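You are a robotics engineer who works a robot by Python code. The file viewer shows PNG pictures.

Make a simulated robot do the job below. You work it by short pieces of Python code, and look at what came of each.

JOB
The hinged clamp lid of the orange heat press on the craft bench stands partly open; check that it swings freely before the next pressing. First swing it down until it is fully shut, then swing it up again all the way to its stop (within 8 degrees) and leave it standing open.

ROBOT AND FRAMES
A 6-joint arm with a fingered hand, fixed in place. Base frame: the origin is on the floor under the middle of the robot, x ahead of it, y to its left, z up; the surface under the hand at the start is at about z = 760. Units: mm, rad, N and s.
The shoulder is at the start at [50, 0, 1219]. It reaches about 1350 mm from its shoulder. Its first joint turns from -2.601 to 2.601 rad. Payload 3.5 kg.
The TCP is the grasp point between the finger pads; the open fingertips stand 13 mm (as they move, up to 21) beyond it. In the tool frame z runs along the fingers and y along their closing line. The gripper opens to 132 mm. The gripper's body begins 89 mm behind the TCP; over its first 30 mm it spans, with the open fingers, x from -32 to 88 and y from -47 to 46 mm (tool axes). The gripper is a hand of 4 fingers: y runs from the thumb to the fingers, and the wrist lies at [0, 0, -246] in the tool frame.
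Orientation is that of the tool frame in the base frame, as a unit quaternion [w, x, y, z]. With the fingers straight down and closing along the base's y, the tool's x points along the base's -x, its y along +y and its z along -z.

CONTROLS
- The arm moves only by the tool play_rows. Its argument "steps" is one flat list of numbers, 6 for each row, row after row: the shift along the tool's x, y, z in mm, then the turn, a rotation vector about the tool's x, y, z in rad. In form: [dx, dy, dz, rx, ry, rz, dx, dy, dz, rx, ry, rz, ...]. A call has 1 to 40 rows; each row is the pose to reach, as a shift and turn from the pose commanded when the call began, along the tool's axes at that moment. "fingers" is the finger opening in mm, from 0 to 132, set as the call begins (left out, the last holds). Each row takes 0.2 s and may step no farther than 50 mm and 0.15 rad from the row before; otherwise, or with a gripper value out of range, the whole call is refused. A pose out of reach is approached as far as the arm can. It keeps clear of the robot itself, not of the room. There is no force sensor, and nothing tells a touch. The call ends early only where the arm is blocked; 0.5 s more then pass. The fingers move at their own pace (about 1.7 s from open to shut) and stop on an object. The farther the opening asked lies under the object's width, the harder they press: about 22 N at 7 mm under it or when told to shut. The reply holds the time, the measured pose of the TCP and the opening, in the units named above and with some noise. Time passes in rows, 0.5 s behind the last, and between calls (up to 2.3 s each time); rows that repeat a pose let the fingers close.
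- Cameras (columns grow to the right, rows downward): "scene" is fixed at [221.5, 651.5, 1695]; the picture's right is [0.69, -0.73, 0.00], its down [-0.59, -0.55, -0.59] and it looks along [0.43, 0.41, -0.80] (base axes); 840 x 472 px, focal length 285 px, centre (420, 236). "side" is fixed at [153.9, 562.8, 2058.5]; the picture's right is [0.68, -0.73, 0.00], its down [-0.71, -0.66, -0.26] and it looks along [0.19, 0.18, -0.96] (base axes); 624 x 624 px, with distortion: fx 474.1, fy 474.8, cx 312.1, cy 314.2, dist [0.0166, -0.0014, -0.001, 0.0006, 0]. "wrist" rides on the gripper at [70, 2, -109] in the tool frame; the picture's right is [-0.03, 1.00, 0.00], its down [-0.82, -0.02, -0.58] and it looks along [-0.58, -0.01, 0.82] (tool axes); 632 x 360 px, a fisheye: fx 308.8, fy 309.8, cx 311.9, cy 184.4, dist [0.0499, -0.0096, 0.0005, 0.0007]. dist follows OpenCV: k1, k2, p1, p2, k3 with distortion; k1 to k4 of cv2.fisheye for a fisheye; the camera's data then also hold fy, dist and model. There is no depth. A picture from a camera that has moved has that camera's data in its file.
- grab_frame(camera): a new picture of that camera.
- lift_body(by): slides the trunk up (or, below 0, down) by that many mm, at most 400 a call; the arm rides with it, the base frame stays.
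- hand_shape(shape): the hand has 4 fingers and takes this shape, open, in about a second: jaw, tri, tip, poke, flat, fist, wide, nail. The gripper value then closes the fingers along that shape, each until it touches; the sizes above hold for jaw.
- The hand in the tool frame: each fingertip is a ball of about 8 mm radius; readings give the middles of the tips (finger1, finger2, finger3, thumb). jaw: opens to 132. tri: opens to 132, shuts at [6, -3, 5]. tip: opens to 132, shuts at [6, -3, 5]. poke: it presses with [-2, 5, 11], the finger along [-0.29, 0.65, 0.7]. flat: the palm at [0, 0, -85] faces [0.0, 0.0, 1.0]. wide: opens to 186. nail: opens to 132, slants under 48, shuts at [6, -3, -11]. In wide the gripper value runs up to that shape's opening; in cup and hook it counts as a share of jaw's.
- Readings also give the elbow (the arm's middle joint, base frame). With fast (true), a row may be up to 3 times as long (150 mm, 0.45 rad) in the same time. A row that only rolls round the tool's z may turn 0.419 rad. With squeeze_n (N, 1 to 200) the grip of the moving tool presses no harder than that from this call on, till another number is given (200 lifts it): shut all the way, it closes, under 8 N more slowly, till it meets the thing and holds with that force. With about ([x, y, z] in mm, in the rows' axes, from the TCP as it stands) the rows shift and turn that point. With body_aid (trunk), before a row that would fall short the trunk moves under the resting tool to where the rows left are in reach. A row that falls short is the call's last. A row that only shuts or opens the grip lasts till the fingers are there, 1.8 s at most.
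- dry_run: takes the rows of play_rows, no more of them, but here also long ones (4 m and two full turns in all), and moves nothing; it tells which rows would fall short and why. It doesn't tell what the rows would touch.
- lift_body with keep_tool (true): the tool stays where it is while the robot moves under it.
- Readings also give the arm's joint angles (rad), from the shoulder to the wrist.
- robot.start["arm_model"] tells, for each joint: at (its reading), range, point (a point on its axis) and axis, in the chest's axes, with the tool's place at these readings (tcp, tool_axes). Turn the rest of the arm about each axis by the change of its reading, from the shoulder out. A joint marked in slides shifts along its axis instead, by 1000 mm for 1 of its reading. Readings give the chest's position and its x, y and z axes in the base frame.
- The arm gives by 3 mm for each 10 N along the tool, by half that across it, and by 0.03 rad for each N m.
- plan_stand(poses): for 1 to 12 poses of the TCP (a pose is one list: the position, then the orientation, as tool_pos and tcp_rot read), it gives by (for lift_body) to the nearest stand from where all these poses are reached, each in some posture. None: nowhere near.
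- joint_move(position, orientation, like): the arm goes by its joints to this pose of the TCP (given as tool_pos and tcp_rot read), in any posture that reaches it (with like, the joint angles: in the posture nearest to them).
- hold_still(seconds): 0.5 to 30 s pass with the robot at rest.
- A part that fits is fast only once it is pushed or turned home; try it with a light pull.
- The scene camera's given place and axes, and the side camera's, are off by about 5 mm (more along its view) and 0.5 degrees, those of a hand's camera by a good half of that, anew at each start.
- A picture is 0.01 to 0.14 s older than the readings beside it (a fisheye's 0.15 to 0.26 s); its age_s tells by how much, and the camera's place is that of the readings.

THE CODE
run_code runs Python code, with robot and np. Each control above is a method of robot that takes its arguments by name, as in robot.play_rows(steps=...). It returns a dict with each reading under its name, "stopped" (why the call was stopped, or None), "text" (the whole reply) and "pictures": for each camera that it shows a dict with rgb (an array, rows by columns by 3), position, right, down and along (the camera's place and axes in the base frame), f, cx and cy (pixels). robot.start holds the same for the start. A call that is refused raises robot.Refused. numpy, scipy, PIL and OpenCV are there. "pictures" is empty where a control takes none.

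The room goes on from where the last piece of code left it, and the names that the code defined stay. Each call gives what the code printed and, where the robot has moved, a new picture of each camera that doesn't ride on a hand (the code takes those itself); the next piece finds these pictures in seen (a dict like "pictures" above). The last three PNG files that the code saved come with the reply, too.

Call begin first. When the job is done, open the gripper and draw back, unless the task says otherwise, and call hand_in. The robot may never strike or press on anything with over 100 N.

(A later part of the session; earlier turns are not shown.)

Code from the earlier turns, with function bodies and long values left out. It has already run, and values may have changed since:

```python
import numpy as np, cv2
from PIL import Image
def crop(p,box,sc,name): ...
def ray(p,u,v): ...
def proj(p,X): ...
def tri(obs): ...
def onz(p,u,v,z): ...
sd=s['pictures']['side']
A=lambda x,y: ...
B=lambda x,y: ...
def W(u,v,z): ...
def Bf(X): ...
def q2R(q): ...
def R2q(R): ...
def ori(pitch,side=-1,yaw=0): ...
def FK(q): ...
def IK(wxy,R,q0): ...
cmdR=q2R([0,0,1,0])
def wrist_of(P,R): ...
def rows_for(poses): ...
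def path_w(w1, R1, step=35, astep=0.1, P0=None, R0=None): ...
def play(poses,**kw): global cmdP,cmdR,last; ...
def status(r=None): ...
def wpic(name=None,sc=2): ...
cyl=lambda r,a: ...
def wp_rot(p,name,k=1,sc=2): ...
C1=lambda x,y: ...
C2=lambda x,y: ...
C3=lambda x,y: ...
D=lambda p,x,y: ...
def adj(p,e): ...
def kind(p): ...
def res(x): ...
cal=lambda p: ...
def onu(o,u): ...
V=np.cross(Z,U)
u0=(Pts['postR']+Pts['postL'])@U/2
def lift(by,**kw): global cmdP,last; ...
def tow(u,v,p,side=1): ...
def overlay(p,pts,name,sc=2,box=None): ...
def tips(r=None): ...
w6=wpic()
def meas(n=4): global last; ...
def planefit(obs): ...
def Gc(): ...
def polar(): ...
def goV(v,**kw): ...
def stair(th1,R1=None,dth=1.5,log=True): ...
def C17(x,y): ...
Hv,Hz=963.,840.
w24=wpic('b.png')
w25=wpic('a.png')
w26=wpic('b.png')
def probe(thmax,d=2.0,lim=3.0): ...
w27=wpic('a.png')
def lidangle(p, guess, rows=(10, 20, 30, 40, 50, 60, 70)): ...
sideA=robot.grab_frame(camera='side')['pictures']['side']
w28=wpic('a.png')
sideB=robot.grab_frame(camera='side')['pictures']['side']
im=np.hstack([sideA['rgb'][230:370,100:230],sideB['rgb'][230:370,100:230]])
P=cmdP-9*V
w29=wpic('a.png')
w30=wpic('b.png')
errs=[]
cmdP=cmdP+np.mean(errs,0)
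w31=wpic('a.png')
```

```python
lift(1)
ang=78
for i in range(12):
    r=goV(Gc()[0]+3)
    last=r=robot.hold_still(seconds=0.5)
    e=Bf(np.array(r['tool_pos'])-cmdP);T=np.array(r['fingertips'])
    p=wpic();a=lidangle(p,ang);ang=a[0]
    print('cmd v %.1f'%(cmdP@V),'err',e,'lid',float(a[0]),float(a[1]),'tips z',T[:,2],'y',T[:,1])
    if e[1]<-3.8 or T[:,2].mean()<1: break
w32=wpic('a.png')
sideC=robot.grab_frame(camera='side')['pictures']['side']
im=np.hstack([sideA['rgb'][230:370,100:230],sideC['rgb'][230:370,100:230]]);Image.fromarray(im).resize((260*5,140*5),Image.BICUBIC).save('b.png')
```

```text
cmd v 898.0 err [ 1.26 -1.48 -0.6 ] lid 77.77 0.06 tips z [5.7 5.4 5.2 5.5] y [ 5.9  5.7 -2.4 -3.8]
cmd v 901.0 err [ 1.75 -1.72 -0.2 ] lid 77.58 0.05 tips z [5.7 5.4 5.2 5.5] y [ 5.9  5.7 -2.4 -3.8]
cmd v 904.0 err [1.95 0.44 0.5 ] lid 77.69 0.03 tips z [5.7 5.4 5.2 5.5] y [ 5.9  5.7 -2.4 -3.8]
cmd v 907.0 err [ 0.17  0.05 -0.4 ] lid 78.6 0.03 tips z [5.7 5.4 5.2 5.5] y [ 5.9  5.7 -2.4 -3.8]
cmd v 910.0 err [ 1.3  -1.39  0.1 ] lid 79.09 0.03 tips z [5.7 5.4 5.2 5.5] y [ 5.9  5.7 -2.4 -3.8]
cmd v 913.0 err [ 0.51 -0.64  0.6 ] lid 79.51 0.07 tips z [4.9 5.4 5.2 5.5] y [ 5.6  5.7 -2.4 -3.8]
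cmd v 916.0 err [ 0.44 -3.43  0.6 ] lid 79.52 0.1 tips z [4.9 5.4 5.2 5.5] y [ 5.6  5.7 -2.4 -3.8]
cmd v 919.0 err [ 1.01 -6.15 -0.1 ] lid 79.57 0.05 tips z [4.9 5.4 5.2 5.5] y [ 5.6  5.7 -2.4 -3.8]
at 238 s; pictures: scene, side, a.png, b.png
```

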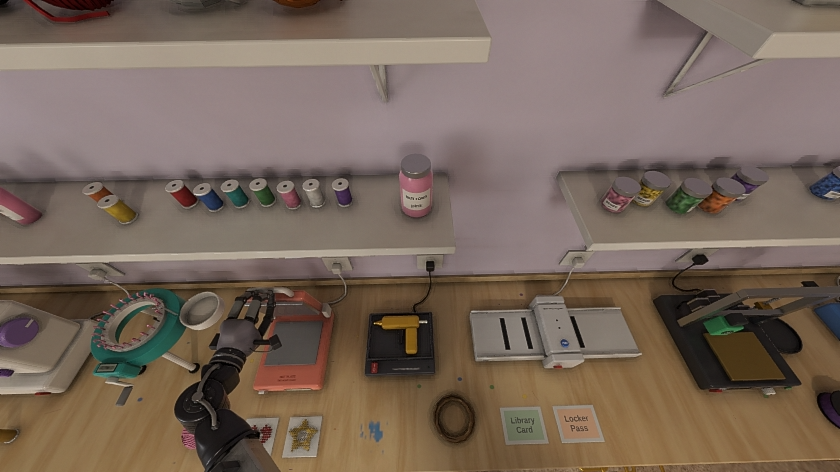

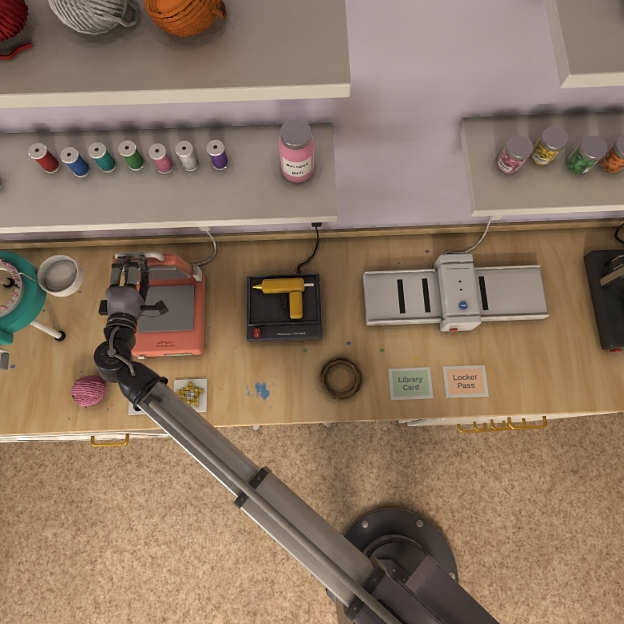

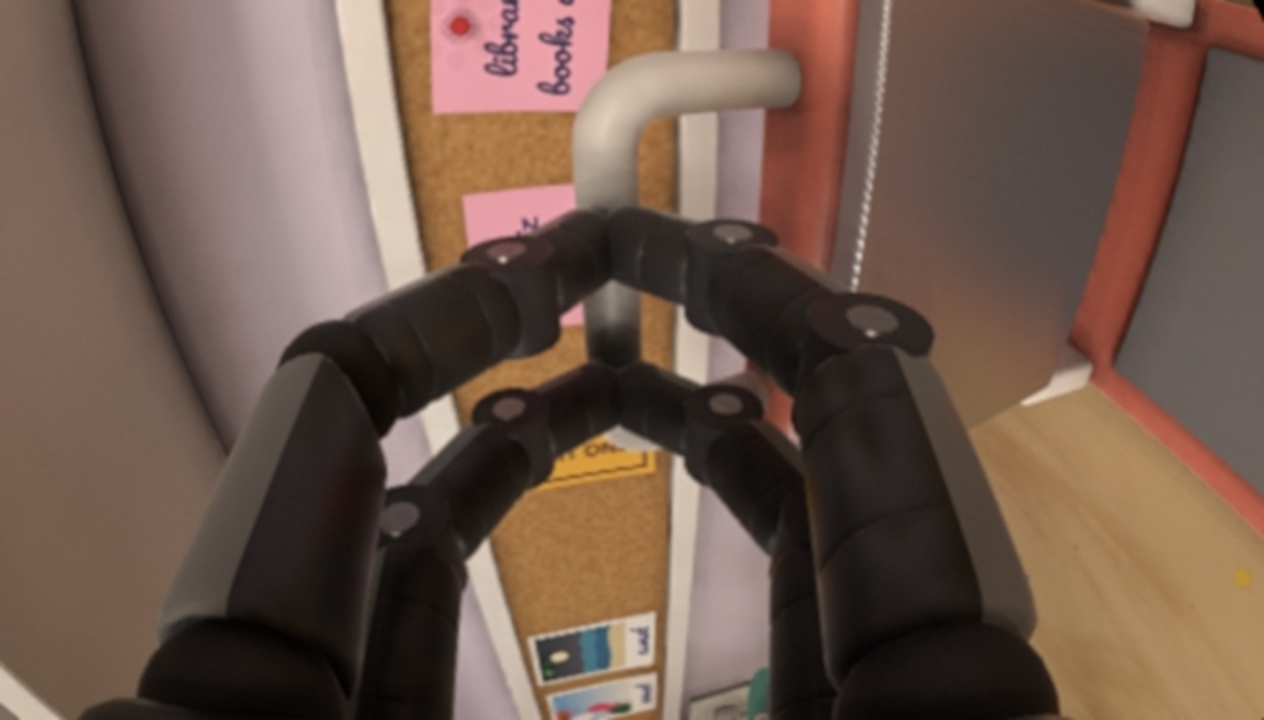

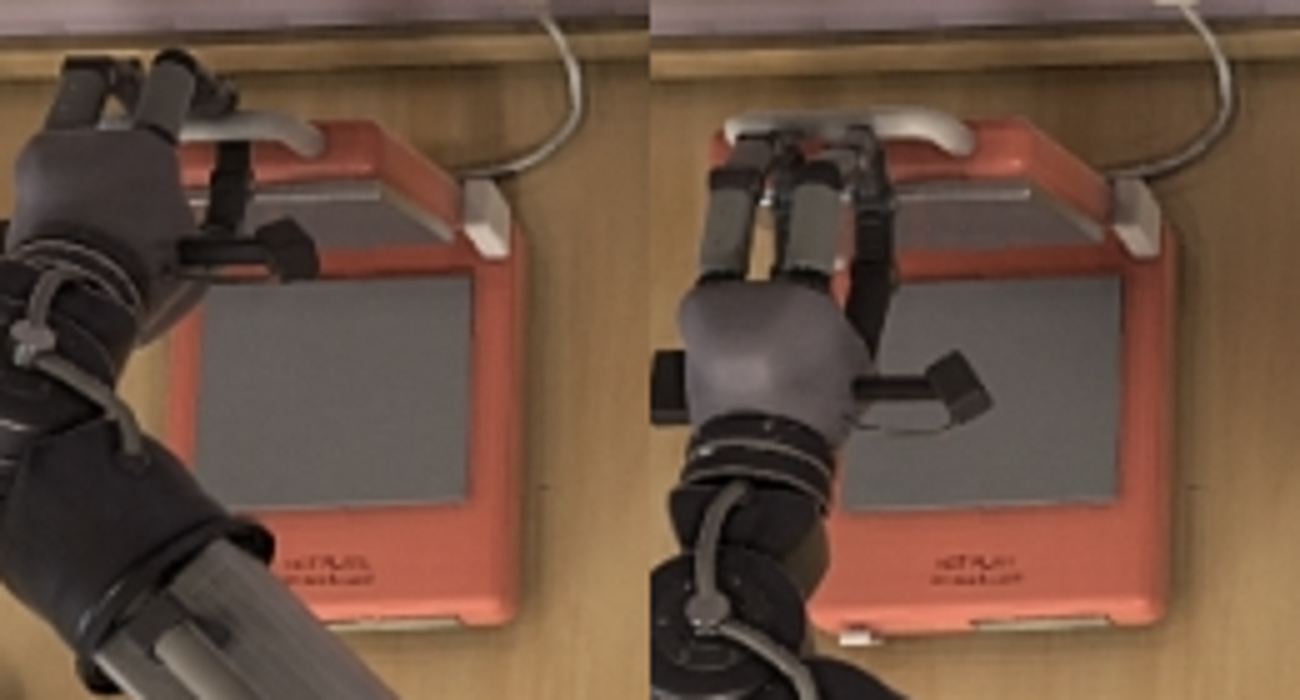

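```python
P0=cmdP.copy()
play([(P0-d*V,cmdR) for d in (4,8,14,24)]);last=robot.hold_still(seconds=1)
print(lidangle(wpic(),80))
robot.hold_still(seconds=8);print(lidangle(wpic(),80))
play(path_w(*tow(u0,720,15),step=25))
play(path_w(*tow(u0,600,15),step=25),fingers=132,squeeze_n=200)
last=robot.hold_still(seconds=5);status()
sideD=robot.grab_frame(camera='side')['pictures']['side']
im=np.hstack([x['rgb'][230:430,60:250] for x in (sd,sideC,sideD)]);Image.fromarray(im).resize((570*3,200*3),Image.BICUBIC).save('b.png')
wpic('a.png');
```

```text
(np.float64(80.19), np.float64(0.1))
(np.float64(80.18), np.float64(0.1))
t 257.2 bench [-684.41  598.36 1053.6 ] err [-0.9  -1.64  0.1 ] roterr [ 0.2  0.1 -0.1] w 131.5 chest 1116.8 None
at 257 s; pictures: scene, side, b.png, a.png
```

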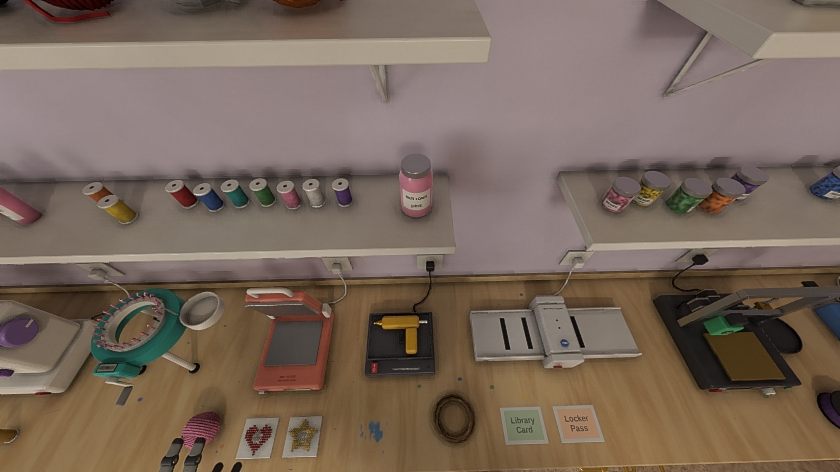

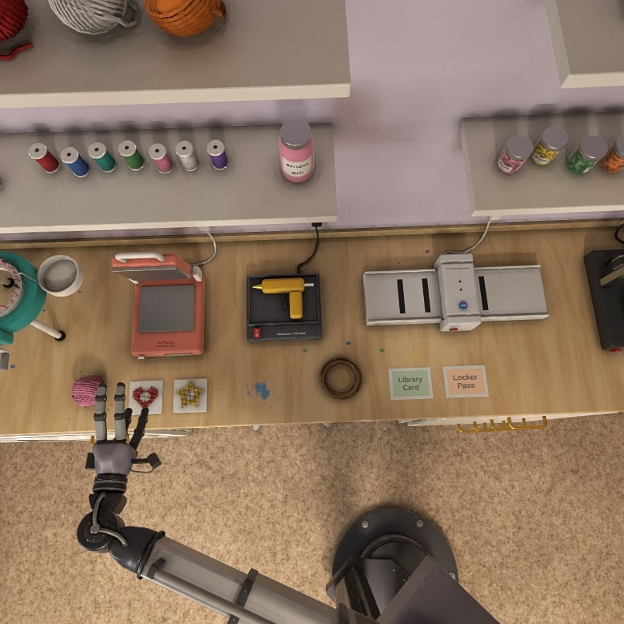

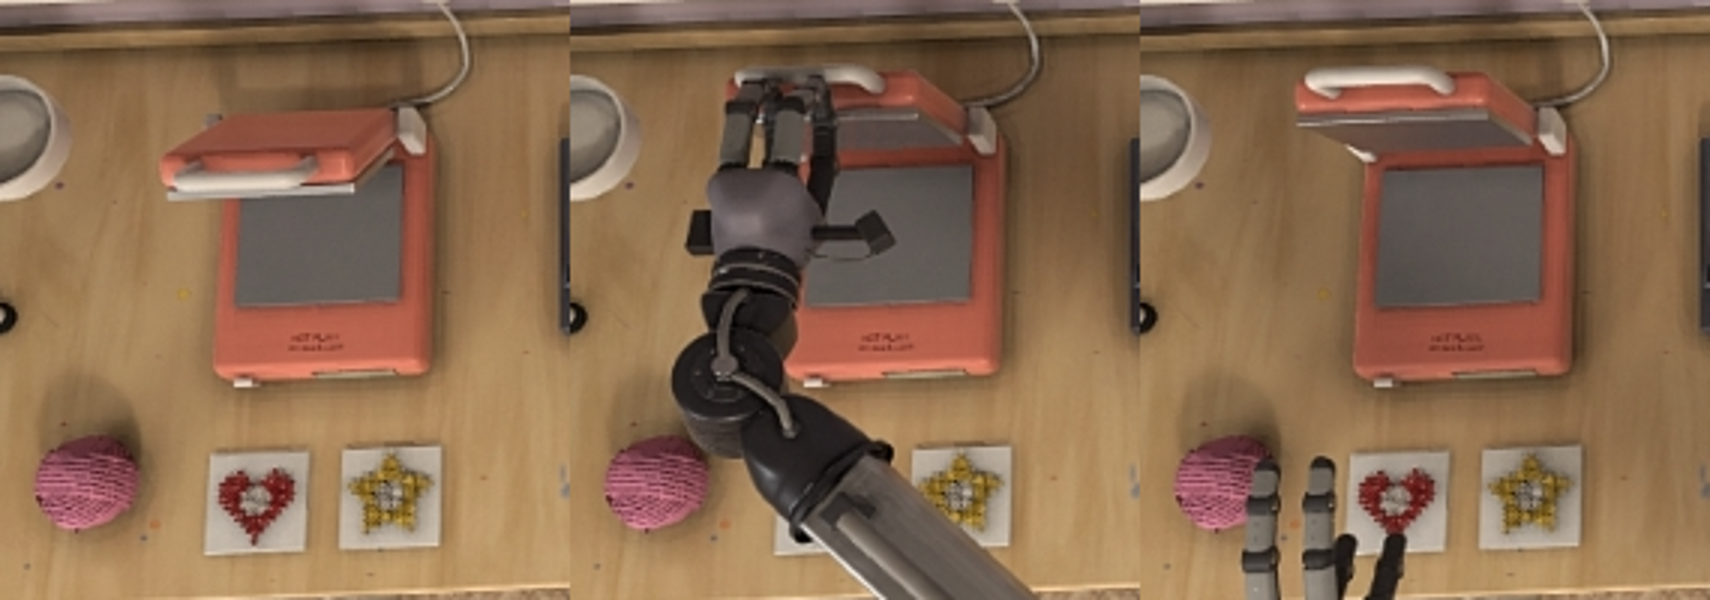

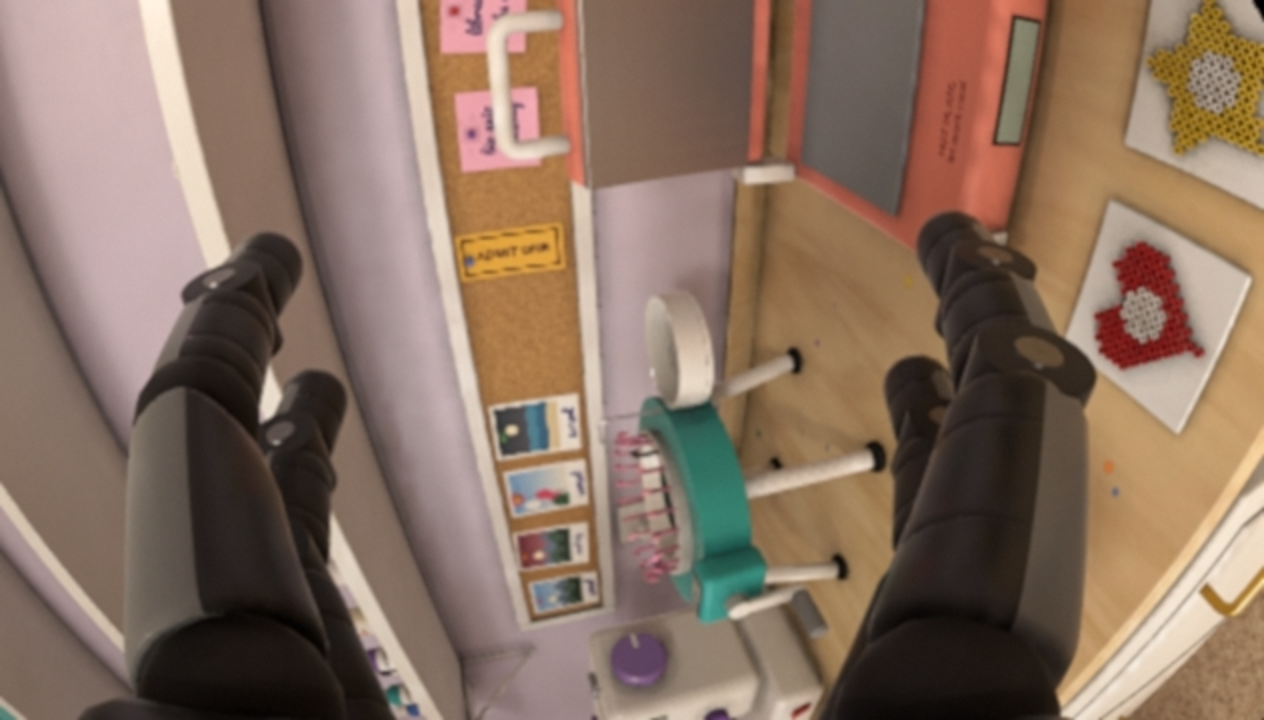

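Request:
hand_in()

```text
Handed in.
```

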